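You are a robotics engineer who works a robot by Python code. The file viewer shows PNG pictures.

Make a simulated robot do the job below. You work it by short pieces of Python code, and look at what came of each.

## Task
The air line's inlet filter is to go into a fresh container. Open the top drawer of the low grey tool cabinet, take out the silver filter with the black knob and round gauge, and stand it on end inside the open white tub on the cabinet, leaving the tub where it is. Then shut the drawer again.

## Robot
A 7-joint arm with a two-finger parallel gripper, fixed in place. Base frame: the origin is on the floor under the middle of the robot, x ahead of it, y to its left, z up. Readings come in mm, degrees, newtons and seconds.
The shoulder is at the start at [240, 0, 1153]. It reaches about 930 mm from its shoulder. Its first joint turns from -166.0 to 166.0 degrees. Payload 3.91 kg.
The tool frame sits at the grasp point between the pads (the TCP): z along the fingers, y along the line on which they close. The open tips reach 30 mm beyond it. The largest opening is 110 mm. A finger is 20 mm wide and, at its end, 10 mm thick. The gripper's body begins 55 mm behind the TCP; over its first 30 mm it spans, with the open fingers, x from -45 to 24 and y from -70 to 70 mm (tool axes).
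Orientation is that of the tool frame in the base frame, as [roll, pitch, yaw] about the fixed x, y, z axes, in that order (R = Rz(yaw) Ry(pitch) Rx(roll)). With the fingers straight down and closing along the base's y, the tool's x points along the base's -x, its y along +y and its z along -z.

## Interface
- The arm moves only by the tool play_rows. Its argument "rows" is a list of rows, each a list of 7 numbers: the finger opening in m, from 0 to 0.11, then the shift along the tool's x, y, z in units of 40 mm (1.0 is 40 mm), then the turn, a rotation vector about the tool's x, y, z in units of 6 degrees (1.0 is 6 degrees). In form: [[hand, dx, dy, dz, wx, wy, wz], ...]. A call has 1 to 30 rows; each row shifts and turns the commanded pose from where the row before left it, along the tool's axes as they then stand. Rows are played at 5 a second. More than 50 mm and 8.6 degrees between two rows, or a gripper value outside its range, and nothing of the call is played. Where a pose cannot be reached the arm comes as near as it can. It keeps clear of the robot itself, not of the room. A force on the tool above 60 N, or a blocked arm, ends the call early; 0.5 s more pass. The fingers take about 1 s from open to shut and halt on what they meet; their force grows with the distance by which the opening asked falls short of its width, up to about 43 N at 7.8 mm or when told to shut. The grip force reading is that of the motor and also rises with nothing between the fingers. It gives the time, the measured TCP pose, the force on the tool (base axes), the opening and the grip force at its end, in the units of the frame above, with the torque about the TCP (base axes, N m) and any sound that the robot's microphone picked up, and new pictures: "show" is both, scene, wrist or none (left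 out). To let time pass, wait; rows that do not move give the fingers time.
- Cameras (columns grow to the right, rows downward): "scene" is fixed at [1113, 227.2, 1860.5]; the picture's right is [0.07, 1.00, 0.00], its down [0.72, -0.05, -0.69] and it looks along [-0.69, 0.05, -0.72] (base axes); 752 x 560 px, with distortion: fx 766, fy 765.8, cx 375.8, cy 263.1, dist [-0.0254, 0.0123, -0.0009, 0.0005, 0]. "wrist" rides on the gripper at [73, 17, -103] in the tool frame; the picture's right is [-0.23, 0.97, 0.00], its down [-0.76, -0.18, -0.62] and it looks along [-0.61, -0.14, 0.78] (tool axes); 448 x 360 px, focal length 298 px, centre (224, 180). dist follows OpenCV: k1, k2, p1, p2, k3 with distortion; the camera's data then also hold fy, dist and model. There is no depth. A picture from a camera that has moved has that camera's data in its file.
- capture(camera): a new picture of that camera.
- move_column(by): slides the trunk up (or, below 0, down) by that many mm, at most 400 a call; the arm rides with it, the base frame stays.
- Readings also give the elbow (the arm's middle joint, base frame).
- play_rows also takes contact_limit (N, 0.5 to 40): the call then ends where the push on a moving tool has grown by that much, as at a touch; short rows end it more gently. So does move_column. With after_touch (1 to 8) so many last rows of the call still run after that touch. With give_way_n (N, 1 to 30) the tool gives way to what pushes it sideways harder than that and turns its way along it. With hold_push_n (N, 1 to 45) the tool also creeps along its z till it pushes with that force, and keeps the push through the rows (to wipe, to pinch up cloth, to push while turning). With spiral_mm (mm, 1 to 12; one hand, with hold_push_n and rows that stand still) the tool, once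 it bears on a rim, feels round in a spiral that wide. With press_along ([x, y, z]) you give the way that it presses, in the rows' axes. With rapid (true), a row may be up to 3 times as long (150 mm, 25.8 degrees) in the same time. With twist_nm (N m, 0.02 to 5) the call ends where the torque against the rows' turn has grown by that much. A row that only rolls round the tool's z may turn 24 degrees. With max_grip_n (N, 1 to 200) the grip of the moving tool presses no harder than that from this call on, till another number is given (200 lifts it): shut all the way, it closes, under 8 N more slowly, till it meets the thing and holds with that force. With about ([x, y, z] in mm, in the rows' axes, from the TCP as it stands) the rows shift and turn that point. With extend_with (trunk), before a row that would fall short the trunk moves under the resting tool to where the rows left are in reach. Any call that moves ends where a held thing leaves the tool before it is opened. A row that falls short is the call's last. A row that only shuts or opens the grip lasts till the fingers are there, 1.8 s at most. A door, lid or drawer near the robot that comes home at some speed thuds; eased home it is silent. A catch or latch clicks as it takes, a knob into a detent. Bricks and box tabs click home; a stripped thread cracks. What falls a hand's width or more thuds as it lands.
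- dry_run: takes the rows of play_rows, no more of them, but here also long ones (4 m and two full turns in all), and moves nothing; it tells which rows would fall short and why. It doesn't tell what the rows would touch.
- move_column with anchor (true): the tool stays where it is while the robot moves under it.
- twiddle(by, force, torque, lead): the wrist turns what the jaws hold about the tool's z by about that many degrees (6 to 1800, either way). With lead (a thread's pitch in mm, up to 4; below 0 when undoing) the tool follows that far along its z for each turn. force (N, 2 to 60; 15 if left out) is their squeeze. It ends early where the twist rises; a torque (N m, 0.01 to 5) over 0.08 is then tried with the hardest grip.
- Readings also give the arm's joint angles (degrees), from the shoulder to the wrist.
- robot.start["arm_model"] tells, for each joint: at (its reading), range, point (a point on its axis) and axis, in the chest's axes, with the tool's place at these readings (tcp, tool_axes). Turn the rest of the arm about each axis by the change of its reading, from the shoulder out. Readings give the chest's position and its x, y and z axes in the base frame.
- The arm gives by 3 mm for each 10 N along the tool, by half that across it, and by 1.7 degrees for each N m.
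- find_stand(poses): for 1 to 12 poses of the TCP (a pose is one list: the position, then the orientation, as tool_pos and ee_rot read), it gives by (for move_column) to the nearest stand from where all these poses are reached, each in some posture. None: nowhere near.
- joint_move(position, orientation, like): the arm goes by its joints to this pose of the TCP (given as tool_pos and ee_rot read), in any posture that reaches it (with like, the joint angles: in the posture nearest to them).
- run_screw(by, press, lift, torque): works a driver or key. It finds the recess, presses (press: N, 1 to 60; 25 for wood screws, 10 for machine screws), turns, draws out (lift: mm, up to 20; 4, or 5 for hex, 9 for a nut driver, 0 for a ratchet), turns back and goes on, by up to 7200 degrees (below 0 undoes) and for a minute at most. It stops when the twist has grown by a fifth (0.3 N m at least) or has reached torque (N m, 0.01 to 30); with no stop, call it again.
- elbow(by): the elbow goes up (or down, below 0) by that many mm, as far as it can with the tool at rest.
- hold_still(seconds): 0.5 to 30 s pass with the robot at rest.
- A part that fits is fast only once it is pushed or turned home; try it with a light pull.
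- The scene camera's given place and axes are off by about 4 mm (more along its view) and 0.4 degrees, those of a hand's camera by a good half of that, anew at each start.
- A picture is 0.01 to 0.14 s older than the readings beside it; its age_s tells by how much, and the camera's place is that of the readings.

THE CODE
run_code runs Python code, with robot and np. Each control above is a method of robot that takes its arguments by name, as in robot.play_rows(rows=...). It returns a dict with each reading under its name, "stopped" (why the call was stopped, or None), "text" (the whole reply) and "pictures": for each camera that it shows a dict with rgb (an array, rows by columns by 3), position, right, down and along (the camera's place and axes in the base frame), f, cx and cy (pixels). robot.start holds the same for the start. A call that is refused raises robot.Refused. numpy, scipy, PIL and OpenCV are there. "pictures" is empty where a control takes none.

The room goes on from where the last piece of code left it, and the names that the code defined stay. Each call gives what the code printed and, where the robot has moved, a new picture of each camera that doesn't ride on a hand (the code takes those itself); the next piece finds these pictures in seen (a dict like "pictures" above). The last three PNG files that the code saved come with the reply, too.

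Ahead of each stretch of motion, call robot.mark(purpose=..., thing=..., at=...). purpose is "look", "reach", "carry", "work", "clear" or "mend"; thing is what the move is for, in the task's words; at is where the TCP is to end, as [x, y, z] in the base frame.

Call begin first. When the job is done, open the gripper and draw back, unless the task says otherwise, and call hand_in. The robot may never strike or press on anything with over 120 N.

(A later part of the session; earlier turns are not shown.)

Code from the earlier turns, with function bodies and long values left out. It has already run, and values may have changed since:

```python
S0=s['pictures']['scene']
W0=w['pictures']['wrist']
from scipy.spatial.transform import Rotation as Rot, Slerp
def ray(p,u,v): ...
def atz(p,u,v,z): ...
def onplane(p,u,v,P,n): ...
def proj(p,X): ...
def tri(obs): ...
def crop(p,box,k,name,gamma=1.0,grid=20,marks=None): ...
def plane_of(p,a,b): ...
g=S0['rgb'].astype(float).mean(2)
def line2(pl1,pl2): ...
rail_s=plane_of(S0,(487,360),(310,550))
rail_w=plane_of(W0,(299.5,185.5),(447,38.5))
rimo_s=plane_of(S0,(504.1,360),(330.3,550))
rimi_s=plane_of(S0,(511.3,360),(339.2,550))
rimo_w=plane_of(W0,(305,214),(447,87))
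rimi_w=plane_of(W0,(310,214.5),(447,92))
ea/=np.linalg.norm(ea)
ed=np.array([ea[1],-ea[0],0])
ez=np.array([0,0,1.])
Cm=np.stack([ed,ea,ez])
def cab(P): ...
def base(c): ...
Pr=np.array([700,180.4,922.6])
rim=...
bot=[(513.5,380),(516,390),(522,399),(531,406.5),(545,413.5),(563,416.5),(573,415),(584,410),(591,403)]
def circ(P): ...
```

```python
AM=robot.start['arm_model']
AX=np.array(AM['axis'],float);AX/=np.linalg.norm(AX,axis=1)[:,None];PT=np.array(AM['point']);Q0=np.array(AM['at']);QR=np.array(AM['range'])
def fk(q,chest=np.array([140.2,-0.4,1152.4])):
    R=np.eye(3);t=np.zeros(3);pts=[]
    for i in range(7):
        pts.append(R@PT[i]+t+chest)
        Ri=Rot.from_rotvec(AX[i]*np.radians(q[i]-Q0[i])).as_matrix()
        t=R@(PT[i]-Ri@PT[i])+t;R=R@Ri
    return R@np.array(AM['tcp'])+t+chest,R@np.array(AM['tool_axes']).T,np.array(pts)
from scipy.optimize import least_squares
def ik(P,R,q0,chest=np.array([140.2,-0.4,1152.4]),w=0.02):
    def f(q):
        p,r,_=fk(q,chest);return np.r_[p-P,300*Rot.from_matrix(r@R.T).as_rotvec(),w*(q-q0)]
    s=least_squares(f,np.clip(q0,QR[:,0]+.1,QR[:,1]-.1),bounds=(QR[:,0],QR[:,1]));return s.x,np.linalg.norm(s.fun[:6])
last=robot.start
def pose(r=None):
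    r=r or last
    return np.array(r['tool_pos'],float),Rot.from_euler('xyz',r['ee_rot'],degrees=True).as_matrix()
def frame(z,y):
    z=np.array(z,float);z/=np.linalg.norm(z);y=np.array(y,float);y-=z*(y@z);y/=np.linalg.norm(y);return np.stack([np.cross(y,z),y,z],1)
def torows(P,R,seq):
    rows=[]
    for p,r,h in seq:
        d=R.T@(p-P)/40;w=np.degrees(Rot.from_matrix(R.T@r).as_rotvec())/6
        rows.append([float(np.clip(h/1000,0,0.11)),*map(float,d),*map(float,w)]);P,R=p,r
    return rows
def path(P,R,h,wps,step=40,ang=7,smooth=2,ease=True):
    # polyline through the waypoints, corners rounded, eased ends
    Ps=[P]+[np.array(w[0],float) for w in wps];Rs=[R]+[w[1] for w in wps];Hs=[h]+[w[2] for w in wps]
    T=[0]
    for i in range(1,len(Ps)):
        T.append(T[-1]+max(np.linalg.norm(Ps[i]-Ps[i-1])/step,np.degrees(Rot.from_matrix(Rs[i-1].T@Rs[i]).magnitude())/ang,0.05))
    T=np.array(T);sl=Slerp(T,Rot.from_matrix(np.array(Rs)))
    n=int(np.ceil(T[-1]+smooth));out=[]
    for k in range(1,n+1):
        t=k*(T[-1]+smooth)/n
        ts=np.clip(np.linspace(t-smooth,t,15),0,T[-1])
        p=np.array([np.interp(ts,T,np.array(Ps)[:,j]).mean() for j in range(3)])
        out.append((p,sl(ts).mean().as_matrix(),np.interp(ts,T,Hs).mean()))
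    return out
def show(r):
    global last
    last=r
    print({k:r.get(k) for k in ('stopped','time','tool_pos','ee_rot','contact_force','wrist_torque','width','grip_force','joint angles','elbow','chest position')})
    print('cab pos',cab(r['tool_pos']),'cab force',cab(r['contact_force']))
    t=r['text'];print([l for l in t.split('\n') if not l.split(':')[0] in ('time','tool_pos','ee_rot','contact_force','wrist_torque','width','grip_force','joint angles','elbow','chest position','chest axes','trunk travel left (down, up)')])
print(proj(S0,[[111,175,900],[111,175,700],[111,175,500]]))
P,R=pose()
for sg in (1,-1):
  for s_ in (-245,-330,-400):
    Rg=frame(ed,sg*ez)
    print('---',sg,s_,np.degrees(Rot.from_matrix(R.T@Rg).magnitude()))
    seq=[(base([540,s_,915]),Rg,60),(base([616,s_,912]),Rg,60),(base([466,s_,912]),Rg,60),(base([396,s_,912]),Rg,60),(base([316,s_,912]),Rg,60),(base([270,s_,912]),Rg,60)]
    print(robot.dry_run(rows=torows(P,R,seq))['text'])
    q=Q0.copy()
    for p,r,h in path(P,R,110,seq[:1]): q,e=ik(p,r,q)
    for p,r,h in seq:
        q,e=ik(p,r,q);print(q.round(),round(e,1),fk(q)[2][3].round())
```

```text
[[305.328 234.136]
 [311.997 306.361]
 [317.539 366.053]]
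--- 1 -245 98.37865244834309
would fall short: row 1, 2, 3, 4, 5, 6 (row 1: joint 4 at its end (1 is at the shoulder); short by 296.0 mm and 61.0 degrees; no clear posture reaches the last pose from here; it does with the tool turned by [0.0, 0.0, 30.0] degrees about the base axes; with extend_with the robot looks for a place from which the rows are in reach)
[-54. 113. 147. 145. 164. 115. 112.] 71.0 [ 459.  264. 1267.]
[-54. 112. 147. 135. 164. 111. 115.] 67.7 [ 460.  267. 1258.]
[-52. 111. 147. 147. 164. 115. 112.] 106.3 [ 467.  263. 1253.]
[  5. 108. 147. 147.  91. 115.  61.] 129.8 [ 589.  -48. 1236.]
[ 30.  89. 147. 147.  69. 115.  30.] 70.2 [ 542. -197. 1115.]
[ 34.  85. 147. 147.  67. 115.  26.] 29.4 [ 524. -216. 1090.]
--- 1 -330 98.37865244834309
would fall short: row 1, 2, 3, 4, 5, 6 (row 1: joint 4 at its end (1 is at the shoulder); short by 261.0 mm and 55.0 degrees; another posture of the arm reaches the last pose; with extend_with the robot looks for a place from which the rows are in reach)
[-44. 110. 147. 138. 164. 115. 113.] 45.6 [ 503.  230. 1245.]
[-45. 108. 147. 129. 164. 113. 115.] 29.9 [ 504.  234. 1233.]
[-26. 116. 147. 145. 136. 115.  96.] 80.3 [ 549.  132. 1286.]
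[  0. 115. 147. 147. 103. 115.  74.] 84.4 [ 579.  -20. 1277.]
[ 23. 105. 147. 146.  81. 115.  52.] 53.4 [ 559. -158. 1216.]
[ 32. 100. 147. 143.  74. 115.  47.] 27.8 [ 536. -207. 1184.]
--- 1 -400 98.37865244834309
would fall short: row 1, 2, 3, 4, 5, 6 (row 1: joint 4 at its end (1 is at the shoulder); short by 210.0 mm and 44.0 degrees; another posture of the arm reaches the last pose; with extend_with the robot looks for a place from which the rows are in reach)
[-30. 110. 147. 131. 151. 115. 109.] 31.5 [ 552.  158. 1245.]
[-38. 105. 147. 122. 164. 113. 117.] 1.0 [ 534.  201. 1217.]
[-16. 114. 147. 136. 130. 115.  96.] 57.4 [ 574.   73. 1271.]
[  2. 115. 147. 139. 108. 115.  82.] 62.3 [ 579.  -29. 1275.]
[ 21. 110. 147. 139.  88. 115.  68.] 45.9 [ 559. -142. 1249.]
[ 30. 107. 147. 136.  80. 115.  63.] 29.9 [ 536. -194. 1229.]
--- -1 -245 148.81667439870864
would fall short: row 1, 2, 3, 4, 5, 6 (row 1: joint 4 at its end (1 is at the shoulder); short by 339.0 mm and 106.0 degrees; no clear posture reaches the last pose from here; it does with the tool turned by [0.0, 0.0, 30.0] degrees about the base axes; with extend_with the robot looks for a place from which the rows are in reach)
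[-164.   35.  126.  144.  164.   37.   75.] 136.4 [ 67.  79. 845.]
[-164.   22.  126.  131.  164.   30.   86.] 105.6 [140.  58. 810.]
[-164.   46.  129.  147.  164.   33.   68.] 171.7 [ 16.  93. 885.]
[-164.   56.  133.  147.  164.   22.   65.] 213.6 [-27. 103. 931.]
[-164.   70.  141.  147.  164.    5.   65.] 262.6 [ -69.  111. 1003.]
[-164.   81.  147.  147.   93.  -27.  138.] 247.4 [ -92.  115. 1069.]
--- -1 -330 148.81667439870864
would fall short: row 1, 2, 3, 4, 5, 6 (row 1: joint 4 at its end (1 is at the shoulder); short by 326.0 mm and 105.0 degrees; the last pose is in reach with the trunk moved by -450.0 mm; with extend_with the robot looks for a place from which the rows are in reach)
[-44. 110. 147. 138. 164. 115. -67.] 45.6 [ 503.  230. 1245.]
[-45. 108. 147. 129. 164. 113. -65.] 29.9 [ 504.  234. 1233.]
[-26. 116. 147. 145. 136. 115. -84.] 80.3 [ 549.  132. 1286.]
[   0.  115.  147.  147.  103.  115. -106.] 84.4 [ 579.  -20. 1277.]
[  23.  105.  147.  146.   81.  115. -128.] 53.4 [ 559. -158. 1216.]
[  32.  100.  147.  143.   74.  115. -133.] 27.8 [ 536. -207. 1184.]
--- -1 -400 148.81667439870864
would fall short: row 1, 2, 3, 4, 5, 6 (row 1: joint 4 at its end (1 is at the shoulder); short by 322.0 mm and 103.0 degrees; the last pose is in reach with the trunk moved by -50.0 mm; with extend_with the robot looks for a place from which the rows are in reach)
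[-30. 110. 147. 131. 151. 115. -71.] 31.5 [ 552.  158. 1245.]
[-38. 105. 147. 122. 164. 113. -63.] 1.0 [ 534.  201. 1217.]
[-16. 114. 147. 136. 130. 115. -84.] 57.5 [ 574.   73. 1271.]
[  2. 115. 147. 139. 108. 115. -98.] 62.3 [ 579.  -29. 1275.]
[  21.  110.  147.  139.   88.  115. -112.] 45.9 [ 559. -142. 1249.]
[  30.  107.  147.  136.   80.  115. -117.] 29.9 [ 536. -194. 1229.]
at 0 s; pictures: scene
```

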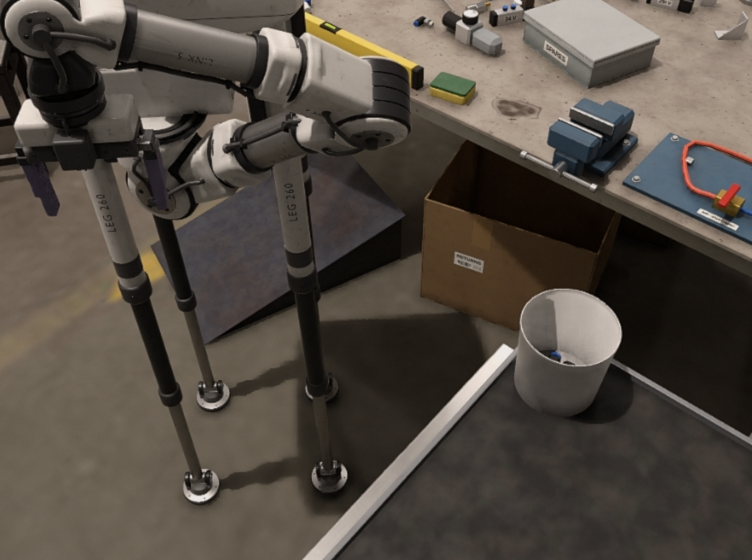

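```python
import time
# fast FK
def rod(a,t):
    K=np.array([[0,-a[2],a[1]],[a[2],0,-a[0]],[-a[1],a[0],0]]);return np.eye(3)+np.sin(t)*K+(1-np.cos(t))*K@K
CH=np.array([140.2,-0.4,1152.4])
def fkj(q,chest=CH):
    R=np.eye(3);t=np.zeros(3);pts=[];ax=[]
    for i in range(7):
        pts.append(R@PT[i]+t+chest);ax.append(R@AX[i])
        Ri=rod(AX[i],np.radians(q[i]-Q0[i]))
        t=R@(PT[i]-Ri@PT[i])+t;R=R@Ri
    p=R@np.array(AM['tcp'])+t+chest;pts=np.array(pts);ax=np.array(ax)
    J=np.r_[np.cross(ax,p-pts).T,300*ax.T]*np.pi/180
    return p,R@np.array(AM['tool_axes']).T,pts,J
def ik2(P,R,q,chest=CH,center=0.0,it=60):
    q=np.array(q,float)
    for k in range(it):
        p,r,pts,J=fkj(q,chest);e=np.r_[P-p,300*Rot.from_matrix(R@r.T).as_rotvec()]
        if np.linalg.norm(e)<0.2 and (center==0 or k>6): break
        Ji=J.T@np.linalg.inv(J@J.T+0.05*np.eye(6));dq=Ji@e
        if center and k<5:
            g=np.exp(-(q-QR[:,0])/12)-np.exp(-(QR[:,1]-q)/12);dq+=(np.eye(7)-Ji@J)@g*center
        dq*=min(1,20/np.abs(dq).max());q=np.clip(q+dq,QR[:,0],QR[:,1])
    return q,np.linalg.norm(e)
def margin(q): return np.minimum(q-QR[:,0],QR[:,1]-q).min()
rng=np.random.default_rng(0)
def allik(P,R,n=60,chest=CH):
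    out=[]
    for i in range(n):
        q,e=ik2(P,R,rng.uniform(QR[:,0],QR[:,1]),chest)
        if e<0.5 and all(np.abs(q-o).max()>15 for o in out): out.append(q)
    return sorted(out,key=lambda q:q[2])
print(fk(np.zeros(7)))
for s_,psi in ((-330,0),(-330,30),(-430,30)):
  for d_ in (616,316):
    z=ed*np.cos(np.radians(psi))+ea*np.sin(np.radians(psi))
    print('---',s_,psi,d_)
    for q in allik(base([d_,s_,912]),frame(z,ez),80): print(q.round(),'m',margin(q).round(),'elbow',fk(q)[2][3].round())
```

```text
116.] m 19.0 elbow [ 287. -209.  860.]
[  76.   50. -121.  128.  -32.  -17.  162.] m 10.0 elbow [ 332. -248.  905.]
[  77.  -46.  -59.  129. -130.   80. -172.] m 0.0 elbow [216. 248. 890.]
[  92.  -65.  -56.  129. -140.   96.  172.] m 0.0 elbow [281. 317. 984.]
[ 93. -66. -56. 128.  39. -97.  -9.] m 0.0 elbow [284. 319. 988.]
[  27.  -17.  -33.  128. -122.   50. -148.] m 19.0 elbow [180.  52. 800.]
[ -2. -14.  -8. 128.  58. -43.  38.] m 19.0 elbow [186.   3. 795.]
[-17. -14.   5. 128.  57. -39.  41.] m 19.0 elbow [191. -19. 795.]
[-33. -15.  18. 128.  57. -36.  44.] m 19.0 elbow [196. -42. 796.]
[-77. -25.  51. 128.  45. -22.  67.] m 19.0 elbow [ 235. -138.  818.]
[ -91.  -36.   57.  128. -162.   15.  -78.] m 2.0 elbow [ 275. -196.  850.]
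[-107.  -53.   58.  128.  -40.  -20.  172.] m 0.0 elbow [ 348. -257.  921.]
[-100.  -45.   59.  128.  164.   15.  -38.] m 0.0 elbow [ 311. -231.  883.]
[-103.   46.  121.  128. -130.   80. -172.] m 0.0 elbow [216. 248. 890.]
[-107.   41.  122.  128.   52.  -76.   12.] m 19.0 elbow [204. 222. 870.]
[ -88.   65.  124.  128. -140.   96.  172.] m 0.0 elbow [281. 317. 984.]
[-85.  69. 125. 128.  37. -99. -11.] m 16.0 elbow [ 296.  325. 1004.]
[-127.   25.  129.  128.   57.  -60.   24.] m 18.0 elbow [180. 123. 818.]
[ -51.  103.  147.  128.   -2. -114.  -59.] m 0.0 elbow [ 478.  267. 1204.]
[-152.   17.  147.  128.   58.  -50.   32.] m 0.0 elbow [180.  53. 800.]
--- -330 0 316
[ 135.   82. -145.  143.   -9.   30.  133.] m 2.0 elbow [   7. -265. 1071.]
[ 139.   78. -144.  143.  160.  -31.  -37.] m 3.0 elbow [  -9. -243. 1052.]
[ 164.   61. -143.  143.  123.  -50.   -2.] m 0.0 elbow [ -43. -104.  953.]
[ 149.   71. -143.  143.  -40.   38.  162.] m 4.0 elbow [ -34. -187. 1009.]
[  75.  -37.   -6.  143.  -86.  115. -162.] m 0.0 elbow [194. 181. 843.]
[  71.  -37.   -4.  143.   95. -113.   18.] m 2.0 elbow [181. 176. 842.]
[  27.  -41.   22.  143.  -77.   86. -166.] m 4.0 elbow [ 46.  86. 859.]
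[ 27. -41.  22. 143. 104. -85.  14.] m 4.0 elbow [ 45.  84. 860.]
[ -6. -55.  35. 143. 116. -60.   4.] m 4.0 elbow [-33. -48. 920.]
[-22. -65.  37. 143. -51.  45. 172.] m 0.0 elbow [ -43. -140.  976.]
--- -330 30 616
[  32.  105. -147.  115.  -94.  -58.  -93.] m 0.0 elbow [ 551. -172. 1220.]
[ 146.    0. -147.  115.  -97.   76. -154.] m 0.0 elbow [275.  -0. 792.]
[  50.   89. -129.  115.   64.   35.   95.] m 18.0 elbow [ 493. -258. 1126.]
[  55.   82. -124.  115. -130.  -27.  -75.] m 23.0 elbow [ 466. -275. 1083.]
[ 118.    0. -119.  115.   83.  -75.   26.] m 28.0 elbow [274.  -2. 792.]
[  60.   74. -119.  115.   27.   21.  123.] m 28.0 elbow [ 436. -282. 1036.]
[  62.   71. -117.  115. -164.  -20.  -47.] m 0.0 elbow [ 425. -281. 1019.]
[  64.   67. -115.  115.    3.   19.  144.] m 28.0 elbow [ 413. -280. 1000.]
[  68.   58. -111.  115.  -30.   22.  172.] m 0.0 elbow [ 382. -266.  952.]
[  72.   50. -107.  115.  -50.   27. -172.] m 0.0 elbow [ 357. -246.  913.]
[  76.   40. -104.  115.  -66.   36. -161.] m 11.0 elbow [ 329. -209.  871.]
[  90.    5.  -94.  115.  -94.   71. -154.] m 18.0 elbow [276. -26. 793.]
[  97.  -25.  -82.  115.   67. -100.   20.] m 15.0 elbow [292. 140. 823.]
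[ 103.  -42.  -76.  115.   53. -115.   10.] m 0.0 elbow [326. 221. 879.]
[  42.   -0.  -43.  115.  -97.   76. -154.] m 18.0 elbow [274.   1. 792.]
[  -2.   -0.    1.  115.  -97.   76. -154.] m 18.0 elbow [275.   0. 792.]
[-22.  -0.  20. 115.  83. -76.  26.] m 32.0 elbow [275.  -0. 792.]
[ -25.   -0.   24.  115.  -97.   76. -154.] m 18.0 elbow [275.  -0. 792.]
[-50.  -0.  49. 115.  83. -75.  26.] m 32.0 elbow [275.  -1. 792.]
[ -57.   -0.   56.  115.  -97.   75. -154.] m 18.0 elbow [275.  -1. 792.]
[-114.  -64.   66.  115.  -10.   19.  155.] m 2.0 elbow [ 401. -276.  982.]
[-113.  -61.   68.  115.  161.  -20.  -17.] m 3.0 elbow [ 393. -272.  969.]
[-112.  -58.   69.  115.  -30.   22.  172.] m 0.0 elbow [ 382. -266.  952.]
[-111.  -56.   70.  115.  145.  -23.   -4.] m 10.0 elbow [ 376. -263.  943.]
[-100.  -29.   80.  115.  103.  -47.   24.] m 32.0 elbow [ 304. -160.  834.]
[-86.  18.  96. 115.  72. -93.  22.] m 22.0 elbow [283. 105. 809.]
[ -83.   25.   98.  115. -112.   99. -160.] m 12.0 elbow [291. 139. 823.]
[ -77.   42.  104.  115.   53. -115.   10.] m 0.0 elbow [326. 221. 879.]
[-133.    0.  132.  115.   83.  -76.   26.] m 15.0 elbow [275.   1. 792.]
--- -330 30 316
[  96.  100. -145.  132. -164.  -52.  -65.] m 0.0 elbow [ 222. -360. 1183.]
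[ 103.   94. -140.  132.    5.   50.  126.] m 7.0 elbow [ 179. -357. 1151.]
[ 164.   33. -132.  132.  117.  -94.   17.] m 0.0 elbow [ 76. -75. 839.]
[ 164.   33. -132.  132.  -63.   94. -163.] m 0.0 elbow [ 76. -75. 839.]
[ 120.   78. -131.  132.  156.  -54.  -24.] m 8.0 elbow [  89. -313. 1052.]
[ 126.   71. -129.  132.  -33.   59.  165.] m 7.0 elbow [  66. -285. 1012.]
[ 147.   47. -126.  132.  -55.   80. -172.] m 0.0 elbow [  47. -159.  891.]
[ 140.   55. -126.  132.  131.  -72.    2.] m 15.0 elbow [  43. -205.  928.]
[  20.  -21.   25.  132.  110. -113.   25.] m 2.0 elbow [142.  18. 805.]
[  -8.  -29.   44.  132.  -66.  100. -161.] m 11.0 elbow [ 91. -47. 826.]
[-50. -66.  52. 132. -39.  62. 171.] m 0.0 elbow [  55. -263.  986.]
[-49. -65.  53. 132. 140. -63.  -8.] m 1.0 elbow [  53. -257.  980.]
[-31. -46.  53. 132. 124. -81.   9.] m 15.0 elbow [  48. -151.  885.]
[ -33.  -47.   54.  132.  -55.   80. -172.] m 0.0 elbow [  47. -159.  891.]
--- -430 30 616
[  37.  104. -147.  101. -108.  -60.  -76.] m 0.0 elbow [ 537. -199. 1212.]
[  40.  102. -143.  101.   68.   57.  105.] m 4.0 elbow [ 529. -212. 1202.]
[  56.   85. -122.  101.   35.   38.  125.] m 25.0 elbow [ 466. -279. 1101.]
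[  60.   77. -116.  101. -164.  -34.  -41.] m 0.0 elbow [ 440. -286. 1055.]
[  62.   73. -112.  101.    5.   34.  148.] m 24.0 elbow [ 427. -286. 1032.]
[ 133.  -24. -110.  101.   71. -103.   19.] m 12.0 elbow [372.  93. 829.]
[  66.   64. -106.  101.  164.  -34.  -16.] m 0.0 elbow [ 403. -276.  985.]
[ 128.  -32. -100.  101. -117.  111. -164.] m 4.0 elbow [388. 131. 849.]
[ 127.  -37.  -95.  101.   58. -115.   13.] m 0.0 elbow [400. 152. 866.]
[ 69.  42. -90. 101. 125. -48.  12.] m 39.0 elbow [ 358. -213.  885.]
[  64.   25.  -71.  101.  -75.   64. -160.] m 12.0 elbow [ 341. -130.  830.]
[ 51.  16. -51. 101.  97. -73.  22.] m 42.0 elbow [339. -78. 813.]
[  16.   11.   -9.  101.  -91.   82. -157.] m 15.0 elbow [343. -24. 806.]
[ 10.  11.  -2. 101.  88. -84.  23.] m 31.0 elbow [344. -17. 806.]
[   2.   11.    7.  101.  -94.   85. -157.] m 15.0 elbow [345.  -8. 806.]
[-27.  14.  41. 101.  81. -92.  22.] m 23.0 elbow [353.  31. 810.]
[ -37.   17.   53.  101. -102.   96. -159.] m 13.0 elbow [358.  52. 815.]
[-114.  -64.   74.  101.  164.  -34.  -16.] m 0.0 elbow [ 403. -276.  985.]
[ -50.   27.   75.  101. -112.  107. -162.] m 8.0 elbow [379. 110. 837.]
[-113.  -59.   77.  101.  -26.   36.  172.] m 0.0 elbow [ 392. -267.  961.]
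[ -53.   37.   85.  101.   58. -115.   13.] m 0.0 elbow [400. 152. 866.]
[-111.  -43.   89.  101.  -54.   47. -169.] m 3.0 elbow [ 360. -218.  889.]
[-115.  -26.  107.  101.  -74.   62. -160.] m 12.0 elbow [ 341. -137.  833.]
[-117.  -24.  110.  101.  104.  -64.   21.] m 37.0 elbow [ 340. -126.  828.]
[-143.  -13.  147.  101.   93.  -78.   23.] m 0.0 elbow [340. -51. 809.]
--- -430 30 316
[  83.  105. -147.  117.   29.   66.  113.] m 0.0 elbow [ 300. -351. 1219.]
[  83.  105. -147.  117. -151.  -66.  -67.] m 0.0 elbow [ 300. -351. 1219.]
[ 106.   84. -126.  117.   -7.   60.  148.] m 21.0 elbow [ 170. -350. 1092.]
[ 117.   65. -116.  117.  150.  -67.  -10.] m 14.0 elbow [ 123. -301.  989.]
[ 156.    7. -111.  117.  -71.  115. -153.] m 0.0 elbow [227. -43. 793.]
[ 127.   44. -107.  117.  -49.   81. -172.] m 0.0 elbow [ 120. -215.  887.]
[-63. -66.  64. 117. 151. -67. -11.] m 0.0 elbow [ 124. -303.  992.]
[-63. -66.  64. 117. -29.  67. 169.] m 0.0 elbow [ 124. -303.  992.]
[ -53.  -45.   72.  117.  -49.   81. -172.] m 0.0 elbow [ 120. -216.  888.]
[ -31.  -10.   74.  117.  111. -112.   26.] m 3.0 elbow [214. -55. 796.]
at 0 s; pictures: none, as the robot has not moved
```

```python
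def Rpin(psi,sg=1):
    return frame(ed*np.cos(np.radians(psi))+ea*np.sin(np.radians(psi)),sg*ez)
for s_,psi in ((-330,25),(-380,20),(-380,30),(-420,20)):
    Rg=Rpin(psi);print('---',s_,psi)
    q=np.array([60,85,-125,115,30,38,125.])
    for d_ in (520,616,500,400,320,280):
        for _ in range(3): q,e=ik2(base([d_,s_,912]),Rg,q,center=15)
        pts=fk(q)[2];leg=np.array([112,-158])
        cl=min(np.linalg.norm((pts[1]+t*(pts[3]-pts[1]))[:2]-leg) for t in np.linspace(0,1,20))
        print(d_,q.round(),round(e,1),'elbow',pts[3].round(),'wrist',pts[5].round(),'leg',round(cl))
Rg=Rpin(25);Pg=base([616,-380,912]);Ppre=Pg-110*Rg[:,2]
q1,e=ik2(Ppre,Rg,[65,85,-127,115,30,38,125.],center=15);print(q1,e,Ppre)
P,R=pose()
for t in np.linspace(0,1,11):
    p,r,pts=fk(Q0+(q1-Q0)*t);u=(Ppre-P)/np.linalg.norm(Ppre-P)
    print(round(t,1),p.round(),'cab',cab(p).round(),'el',cab(pts[3]).round(),'wr',cab(pts[5]).round(),'off',np.linalg.norm(np.cross(p-P,u)).round(),r[:,2])
```

```text
--- -330 25
520 [  77.   77. -127.  128.   29.   22.  115.] 0.0 elbow [ 343. -332. 1051.] wrist [531. -56. 912.] leg 169
616 [  63.   70. -118.  118.   31.   15.  117.] 0.0 elbow [ 417. -284. 1013.] wrist [599.  12. 912.] leg 192
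500 [  81.   78. -129.  129.   24.   23.  118.] 0.0 elbow [ 322. -339. 1055.] wrist [517. -70. 912.] leg 162
400 [  97.   85. -136.  134.   11.   34.  125.] 0.0 elbow [ 222. -357. 1096.] wrist [ 447. -141.  912.] leg 120
320 [ 113.   88. -138.  134.   -5.   46.  136.] 0.0 elbow [ 124. -340. 1111.] wrist [ 390. -198.  912.] leg 70
280 [ 122.   87. -136.  133.  -14.   54.  143.] 0.0 elbow [  71. -317. 1106.] wrist [ 362. -227.  912.] leg 39
--- -380 20
520 [  79.   78. -125.  124.   30.   23.  116.] 0.0 elbow [ 334. -336. 1056.] wrist [550. -85. 912.] leg 166
616 [  66.   70. -117.  115.   32.   16.  118.] 0.0 elbow [ 407. -291. 1017.] wrist [618. -17. 912.] leg 190
500 [  83.   78. -127.  125.   26.   24.  120.] 0.0 elbow [ 312. -342. 1059.] wrist [536. -99. 912.] leg 158
400 [  98.   85. -133.  130.   14.   35.  126.] 0.0 elbow [ 218. -357. 1097.] wrist [ 466. -170.  912.] leg 118
320 [ 112.   87. -134.  130.    0.   47.  136.] 0.0 elbow [ 131. -343. 1112.] wrist [ 409. -227.  912.] leg 74
280 [ 120.   87. -133.  128.   -7.   53.  141.] 0.0 elbow [  85. -324. 1108.] wrist [ 381. -255.  912.] leg 48
--- -380 30
520 [  73.   83. -126.  118.   24.   34.  125.] 0.0 elbow [ 373. -331. 1089.] wrist [584. -97. 912.] leg 178
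616 [  60.   78. -118.  109.   25.   28.  129.] 0.0 elbow [ 443. -285. 1058.] wrist [651. -29. 912.] leg 196
500 [  77.   82. -126.  120.   18.   35.  130.] 0.0 elbow [ 347. -339. 1083.] wrist [ 570. -111.  912.] leg 170
400 [  93.   86. -130.  125.    7.   44.  135.] 0.0 elbow [ 249. -359. 1104.] wrist [ 499. -182.  912.] leg 132
320 [ 107.   87. -131.  125.   -4.   55.  141.] 0.0 elbow [ 163. -351. 1112.] wrist [ 443. -239.  912.] leg 92
280 [ 114.   87. -131.  124.   -9.   61.  144.] 0.0 elbow [ 120. -339. 1109.] wrist [ 415. -267.  912.] leg 68
--- -420 20
520 [  77.   80. -124.  118.   29.   29.  121.] 0.0 elbow [ 345. -337. 1073.] wrist [ 578. -113.  912.] leg 169
616 [  64.   74. -116.  109.   30.   22.  123.] 0.0 elbow [ 417. -295. 1039.] wrist [646. -45. 912.] leg 191
500 [  81.   80. -125.  120.   24.   29.  125.] 0.0 elbow [ 322. -343. 1072.] wrist [ 564. -127.  912.] leg 161
400 [  96.   85. -130.  124.   13.   39.  131.] 0.0 elbow [ 230. -358. 1100.] wrist [ 494. -198.  912.] leg 124
320 [ 109.   87. -131.  124.    2.   50.  138.] 0.0 elbow [ 150. -348. 1111.] wrist [ 438. -255.  912.] leg 85
280 [ 116.   87. -130.  123.   -4.   56.  142.] 0.0 elbow [ 110. -335. 1109.] wrist [ 409. -283.  912.] leg 63
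[  73.76    84.745 -125.507  114.594   28.629   35.951  123.802] 1.3726535632482694e-07 [666.409  66.056 912.   ]
0.0 [ 461.  -22. 1318.] cab [ 309. -343. 1318.] el [ 458.  -66. 1343.] wr [ 309. -343. 1523.] off 0.0 [ 0.  0. -1.]
0.1 [ 402.  -89. 1372.] cab [ 220. -348. 1372.] el [ 482. -130. 1330.] wr [ 250. -281. 1564.] off 59.0 [ 0.126 -0.335 -0.934]
0.2 [ 317. -100. 1426.] cab [ 152. -296. 1426.] el [ 492. -200. 1313.] wr [ 247. -198. 1580.] off 92.0 [ 0.014 -0.663 -0.749]
0.3 [ 242.  -48. 1469.] cab [ 137. -206. 1469.] el [ 486. -272. 1294.] wr [ 298. -127. 1567.] off 128.0 [-0.286 -0.829 -0.481]
0.4 [ 211.   53. 1488.] cab [ 186. -112. 1488.] el [ 463. -344. 1271.] wr [ 387.  -98. 1526.] off 191.0 [-0.642 -0.745 -0.182]
0.5 [ 244.  170. 1475.] cab [ 292.  -53. 1475.] el [ 422. -411. 1246.] wr [ 484. -123. 1456.] off 264.0 [-0.902 -0.421  0.092]
0.6 [ 337.  263. 1423.] cab [ 424.  -54. 1423.] el [ 363. -469. 1218.] wr [ 556. -199. 1363.] off 314.0 [-0.955  0.042  0.292]
0.7 [ 466.  299. 1332.] cab [ 541. -120. 1332.] el [ 288. -510. 1189.] wr [ 579. -306. 1254.] off 317.0 [-0.774  0.503  0.384]
0.8 [ 589.  266. 1209.] cab [ 603. -231. 1209.] el [ 202. -531. 1158.] wr [ 543. -412. 1136.] off 261.0 [-0.42   0.835  0.355]
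0.9 [ 664.  177. 1063.] cab [ 594. -347. 1063.] el [ 110. -527. 1128.] wr [ 453. -489. 1019.] off 150.0 [-0.008  0.976  0.216]
1.0 [666.  66. 912.] cab [ 516. -426.  912.] el [  21. -497. 1099.] wr [ 331. -513.  912.] off 0.0 [0.338 0.941 0.   ]
at 0 s; pictures: none, as the robot has not moved
```

```python
Rg=Rpin(28);Pg=base([616,-380,912])
Pa=base([450,-455,985])
q1=np.array([85,90,-127,118,20,45,125.])
for _ in range(3): q1,e=ik2(Pa,Rg,q1,center=15)
print(q1,e,fk(q1)[2][3])
eul=lambda R:[float(x) for x in Rot.from_matrix(R).as_euler('xyz',degrees=True)]
robot.mark(purpose='reach',thing='top drawer pull rail',at=[float(x) for x in Pg])
try:
    r=robot.joint_move(position=[float(x) for x in Pa],orientation=eul(Rg),like=[float(x) for x in q1]);show(r)
    W1=robot.capture(camera='wrist')['pictures']['wrist'];crop(W1,(0,0,448,360),3,'a.png',grid=40)
except robot.Refused as ex: print('refused',ex)
```

```text
[  84.344   93.862 -119.741  118.755   20.135   45.01   138.741] 4.1229456678846654e-07 [ 306.311 -355.993 1159.183]
{'stopped': None, 'time': 5.9, 'tool_pos': [639.7, -2.1, 985.2], 'ee_rot': [90.1, -0.2, 163.2], 'contact_force': [-0.3, -0.3, 0.5], 'wrist_torque': [0.01, 0.02, 0.02], 'width': 110.1, 'grip_force': 0.1, 'joint angles': [84.2, 94.3, -120.1, 118.8, 20.9, 45.1, 138.1], 'elbow': [305.9, -357.6, 1162.9], 'chest position': [139.3, -0.2, 1150.9]}
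cab pos [ 449.115 -455.539  985.2  ] cab force [-0.424  0.002  0.5  ]
[]
at 6 s; pictures: scene, a.png
```

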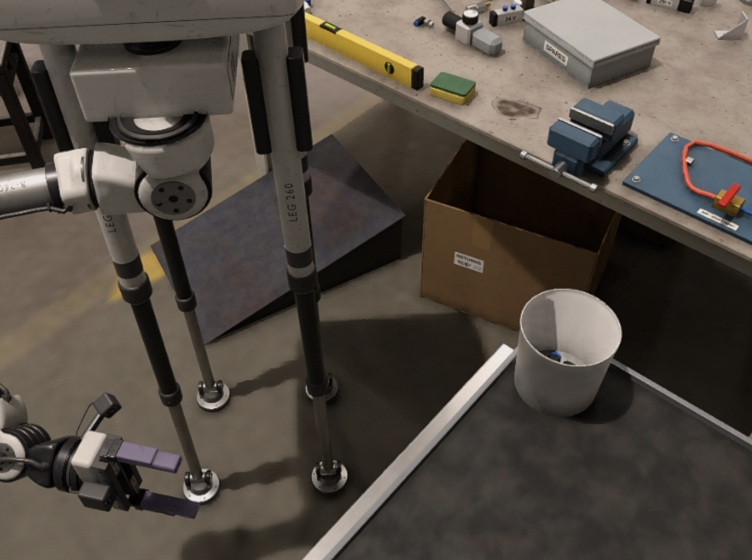

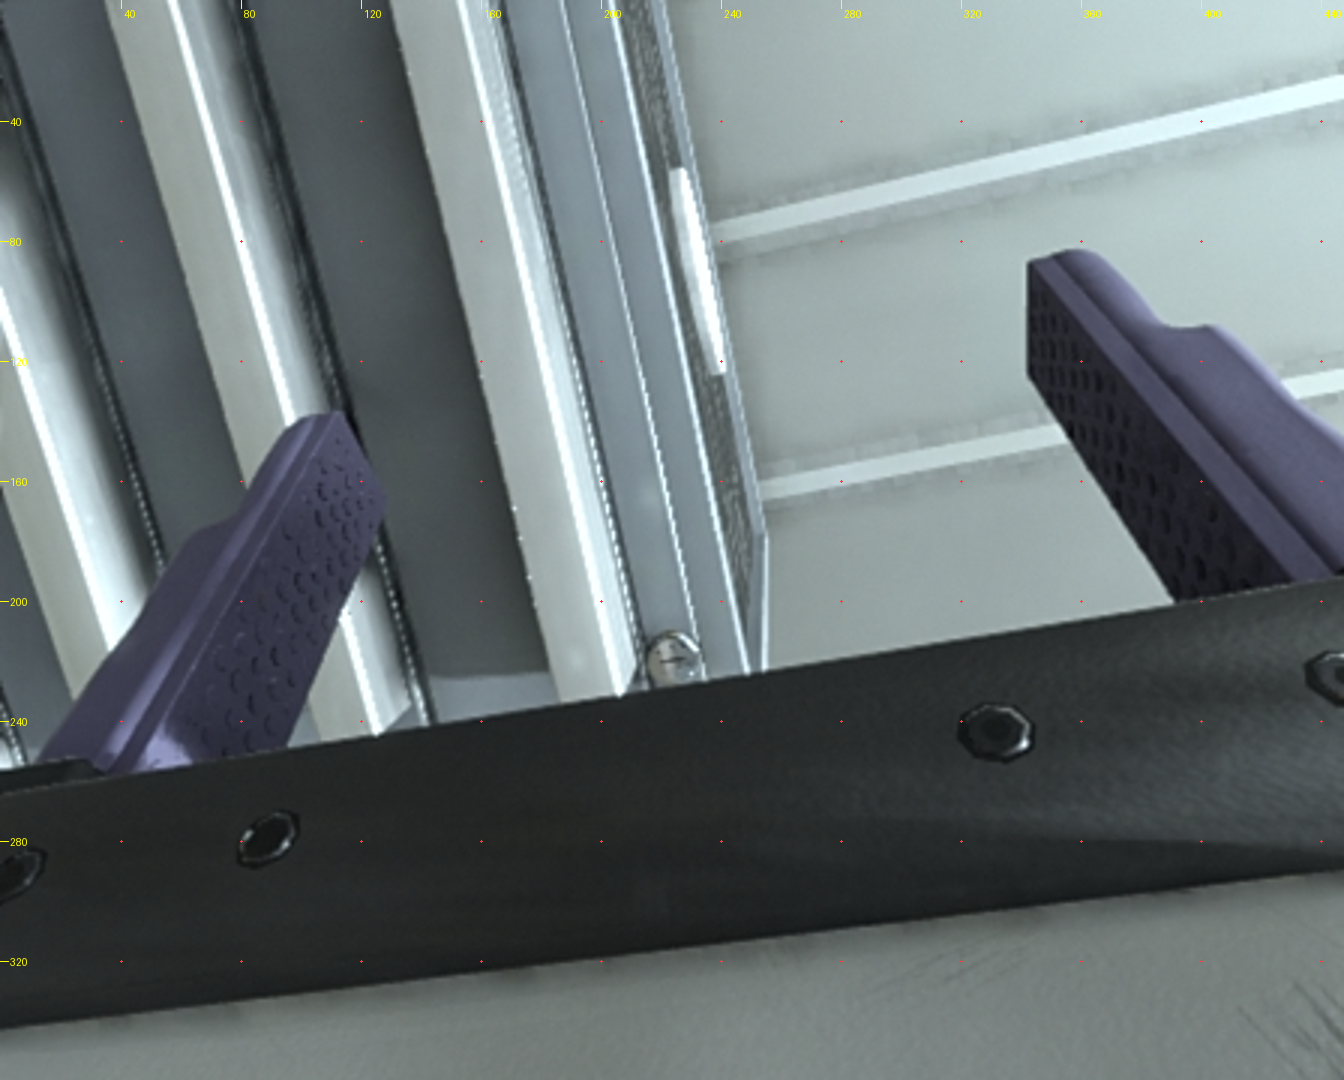

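```python
S1=seen['scene']
def L(a,b): 
    p,d=line2(a,b);p=p+d*((-380-cab(p)[1])/cab(d)[1]);return cab(p),cab(d)
top1=plane_of(W1,(151.5,0),(205.5,231));bot1=plane_of(W1,(129,0),(185.5,234));in1=plane_of(W1,(163,0),(212,221))
print('top',L(top1,rail_s),L(top1,rail_w))
print('bot',L(bot1,plane_of(W0,(447,27.5),(298,179))),cab(onplane(W1,129,0,base([621,0,0]),ed)),cab(onplane(W1,185.5,234,base([621,0,0]),ed)))
print('inner',L(in1,plane_of(W0,(312,191.5),(447,62))))
print('rim',L(plane_of(W1,(201,0),(249,224)),rimo_s))
for uv in ((165.5,0),(77,0),(186,0)):print(cab(onplane(W1,*uv,base([654,0,0]),ed)))
P,R=pose()
seq=[(Pg-70*Rg[:,2],Rg,60),(Pg,Rg,60)]+[(base([d_,-380,912]),Rg,60) for d_ in (550,500,450,400,370,340,320,300,280,260)]
print(robot.dry_run(rows=torows(P,R,seq))['text'])
crop(S1,(0,370,220,540),6,'a.png',gamma=0.7,marks=proj(S1,[P+R@np.array(v) for v in ([10,55,30],[-10,55,30],[10,-55,30],[-10,-55,30],[73,17,-103],[0,0,-205],[-45,70,-55],[24,70,-55],[-45,70,-85],[24,70,-85])]))
```

```text
top (array([ 622.144, -380.   ,  925.477]), array([-0.004,  1.   , -0.006])) (array([ 618.42 , -380.   ,  926.411]), array([-0.009, -1.   ,  0.009]))
bot (array([ 618.69 , -380.   ,  905.125]), array([ 0.006,  1.   , -0.004])) [ 621.    -307.522  904.213] [ 621.    -542.374  904.743]
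inner (array([ 648.992, -380.   ,  929.908]), array([ 0.005, -1.   , -0.   ]))
rim (array([ 655.26 , -380.   ,  968.133]), array([-0.005,  1.   , -0.014]))
[ 654.    -302.082  931.317]
[ 654.    -279.127  837.969]
[ 654.    -307.209  952.167]
every row is in reach
at 6 s; pictures: scene, a.png
```

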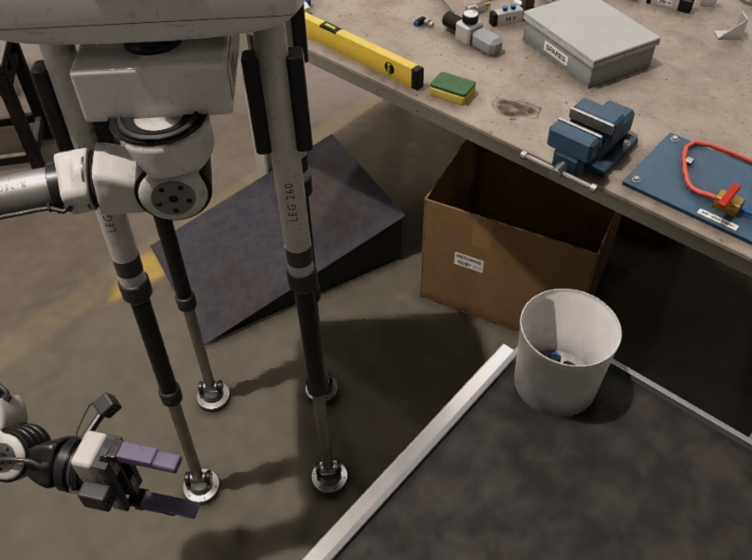

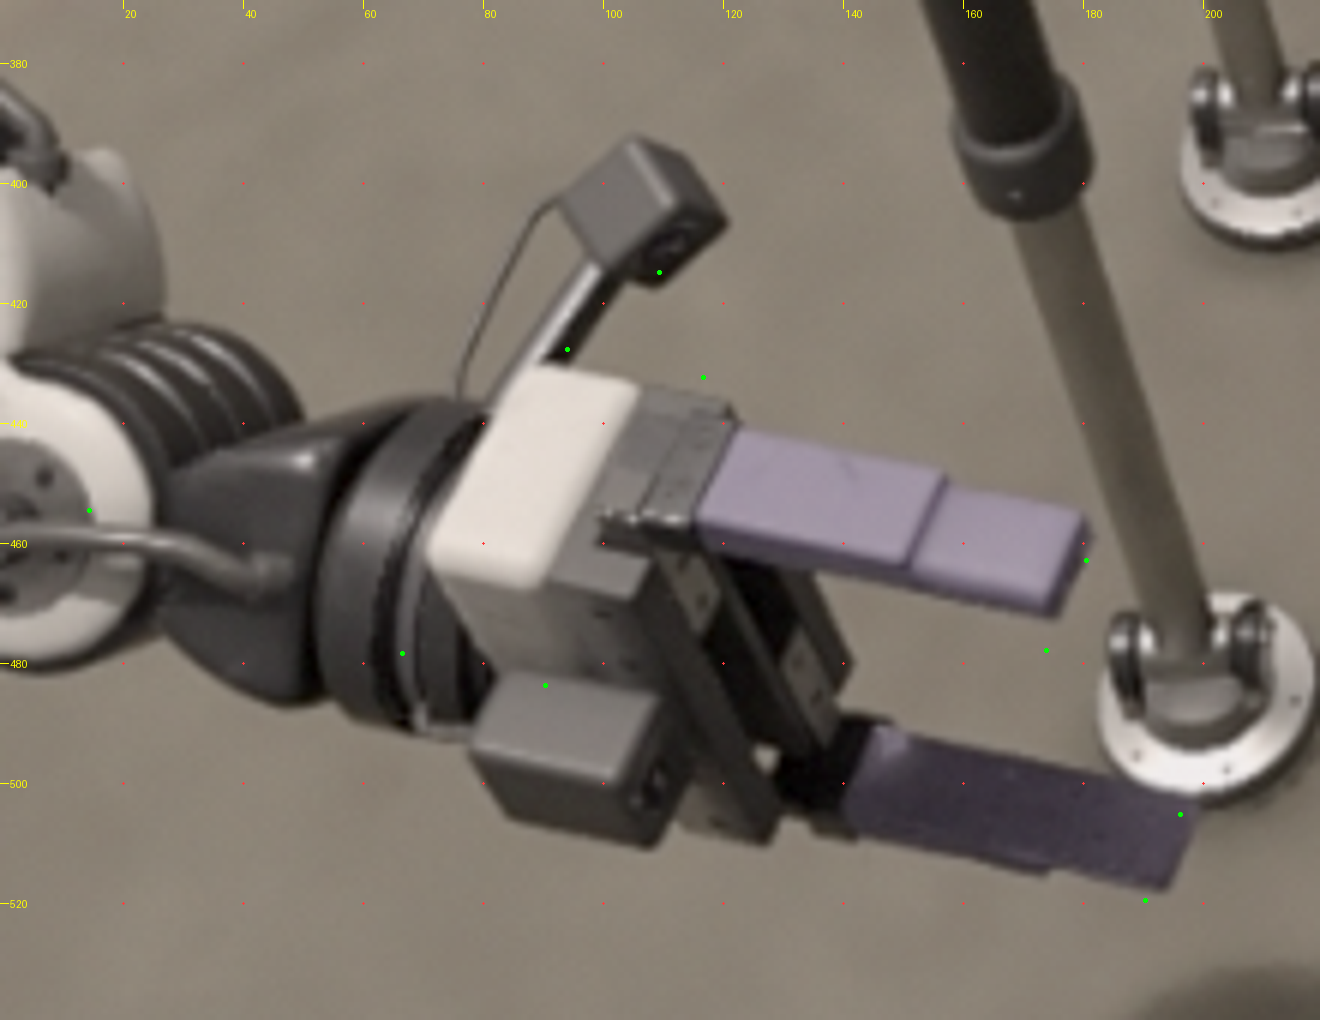

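```python
CAL=[(P+R@np.array([10,-55,30]),(199.5,502.5)),(P+R@np.array([-10,-55,30]),(193.7,517.3)),(P+R@np.array([-10,55,30]),(176.3,474.5))]
Pg=base([613,-380,915])
def go(wps,step=35,ang=6,smooth=2,h=None,tail=0,dry=False,**kw):
    P,R=pose();seq=path(P,R,last['width'] if h is None else h,wps,step,ang,smooth)
    rows=torows(P,R,seq+[seq[-1]]*tail)
    if dry: print(len(rows),robot.dry_run(rows=rows)['text']);return
    r=robot.play_rows(rows=rows,**kw);show(r);return r
def wpic(name='w.png',**kw):
    W=robot.capture(camera='wrist')['pictures']['wrist'];crop(W,(0,0,448,360),3,name,grid=40,**kw);return W
robot.mark(purpose='reach',thing='top drawer pull rail',at=[float(x) for x in Pg])
go([(Pg-85*Rg[:,2],Rg,56),(Pg,Rg,56)],step=25,smooth=3)
W2=wpic()
```

```text
{'stopped': None, 'time': 8.6, 'tool_pos': [701.8, 169.9, 916.0], 'ee_rot': [90.3, 0.0, 163.4], 'contact_force': [-0.1, -0.1, 0.2], 'wrist_torque': [0.02, 0.01, 0.0], 'width': 56.2, 'grip_force': 0.1, 'joint angles': [61.7, 75.7, -117.2, 110.7, 22.7, 25.0, 130.1], 'elbow': [428.9, -289.9, 1047.6], 'chest position': [139.2, -0.2, 1150.9]}
cab pos [ 614.944 -378.461  916.   ] cab force [-0.141  0.001  0.2  ]
["joints allow a turn about the tool's z of: [80.0, -360.0]"]
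at 9 s; pictures: scene, w.png
```

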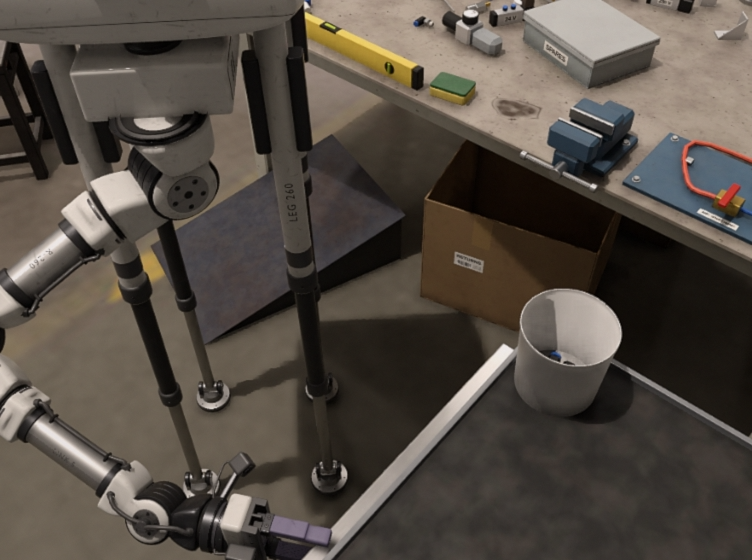

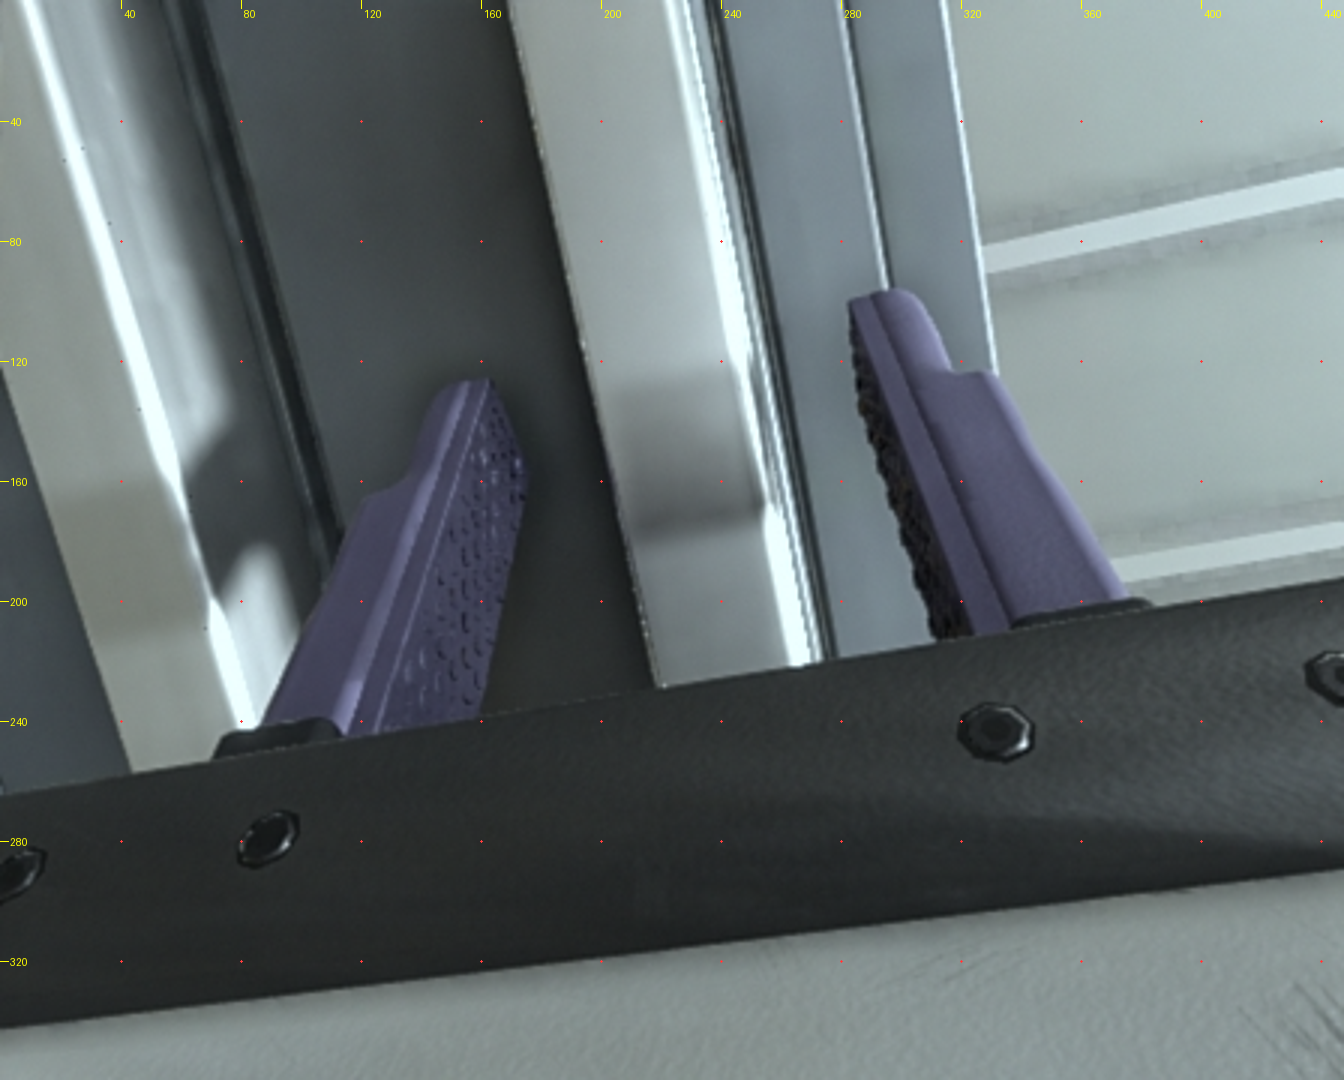

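```python
for uv in ((169,0),(218,229),(225,0),(266,221)):print(cab(onplane(W2,*uv,base([620,0,0]),ed)))
r=robot.play_rows(rows=[[0,0,0,0,0,0,0]]);show(r)
```

```text
[ 620.    -307.071  904.841]
[ 620.    -407.103  904.738]
[ 620.    -312.608  927.283]
[ 620.    -406.848  927.277]
{'stopped': None, 'time': 9.6, 'tool_pos': [702.6, 169.8, 915.4], 'ee_rot': [89.9, 0.1, 163.3], 'contact_force': [3.3, -0.1, 1.0], 'wrist_torque': [0.08, -0.05, 0.08], 'width': 23.4, 'grip_force': 43.2, 'joint angles': [61.7, 75.5, -117.1, 110.5, 22.8, 25.3, 130.1], 'elbow': [430.9, -287.3, 1044.5], 'chest position': [139.2, -0.2, 1150.9]}
cab pos [ 615.437 -379.099  915.4  ] cab force [ 2.254 -2.413  1.   ]
['mean force: [1.02, 0.11, 0.8]', "joints allow a turn about the tool's z of: [80.0, -360.0]"]
at 10 s; pictures: scene
```

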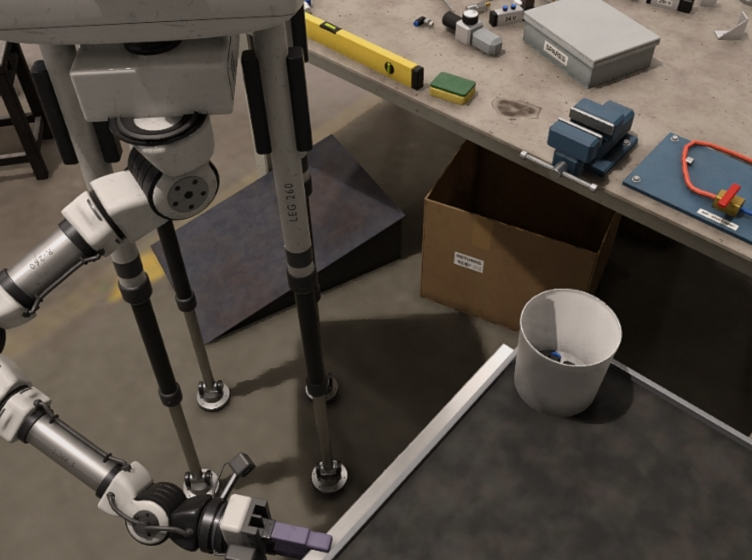

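```python
P,R=pose();Pshut=P.copy()
Pe=P-260*ed
robot.mark(purpose='work',thing='top drawer',at=[float(x) for x in Pe])
go([(Pe,R,0)],step=16,smooth=5,h=0,give_way_n=10)
W3=wpic()
```

```text
{'stopped': None, 'time': 14.4, 'tool_pos': [519.0, -12.0, 915.3], 'ee_rot': [89.7, 0.2, 163.0], 'contact_force': [5.5, 2.6, 6.8], 'wrist_torque': [0.21, -0.12, 0.02], 'width': 23.4, 'grip_force': 43.6, 'joint angles': [95.3, 93.6, -136.2, 126.9, 14.7, 48.8, 124.7], 'elbow': [230.9, -362.5, 1150.5], 'chest position': [139.1, 0.0, 1150.9]}
cab pos [ 357.067 -376.84   915.3  ] cab force [ 5.72  -2.072  6.8  ]
["joints allow a turn about the tool's z of: [60.0, -120.0]"]
at 14 s; pictures: scene, w.png
```

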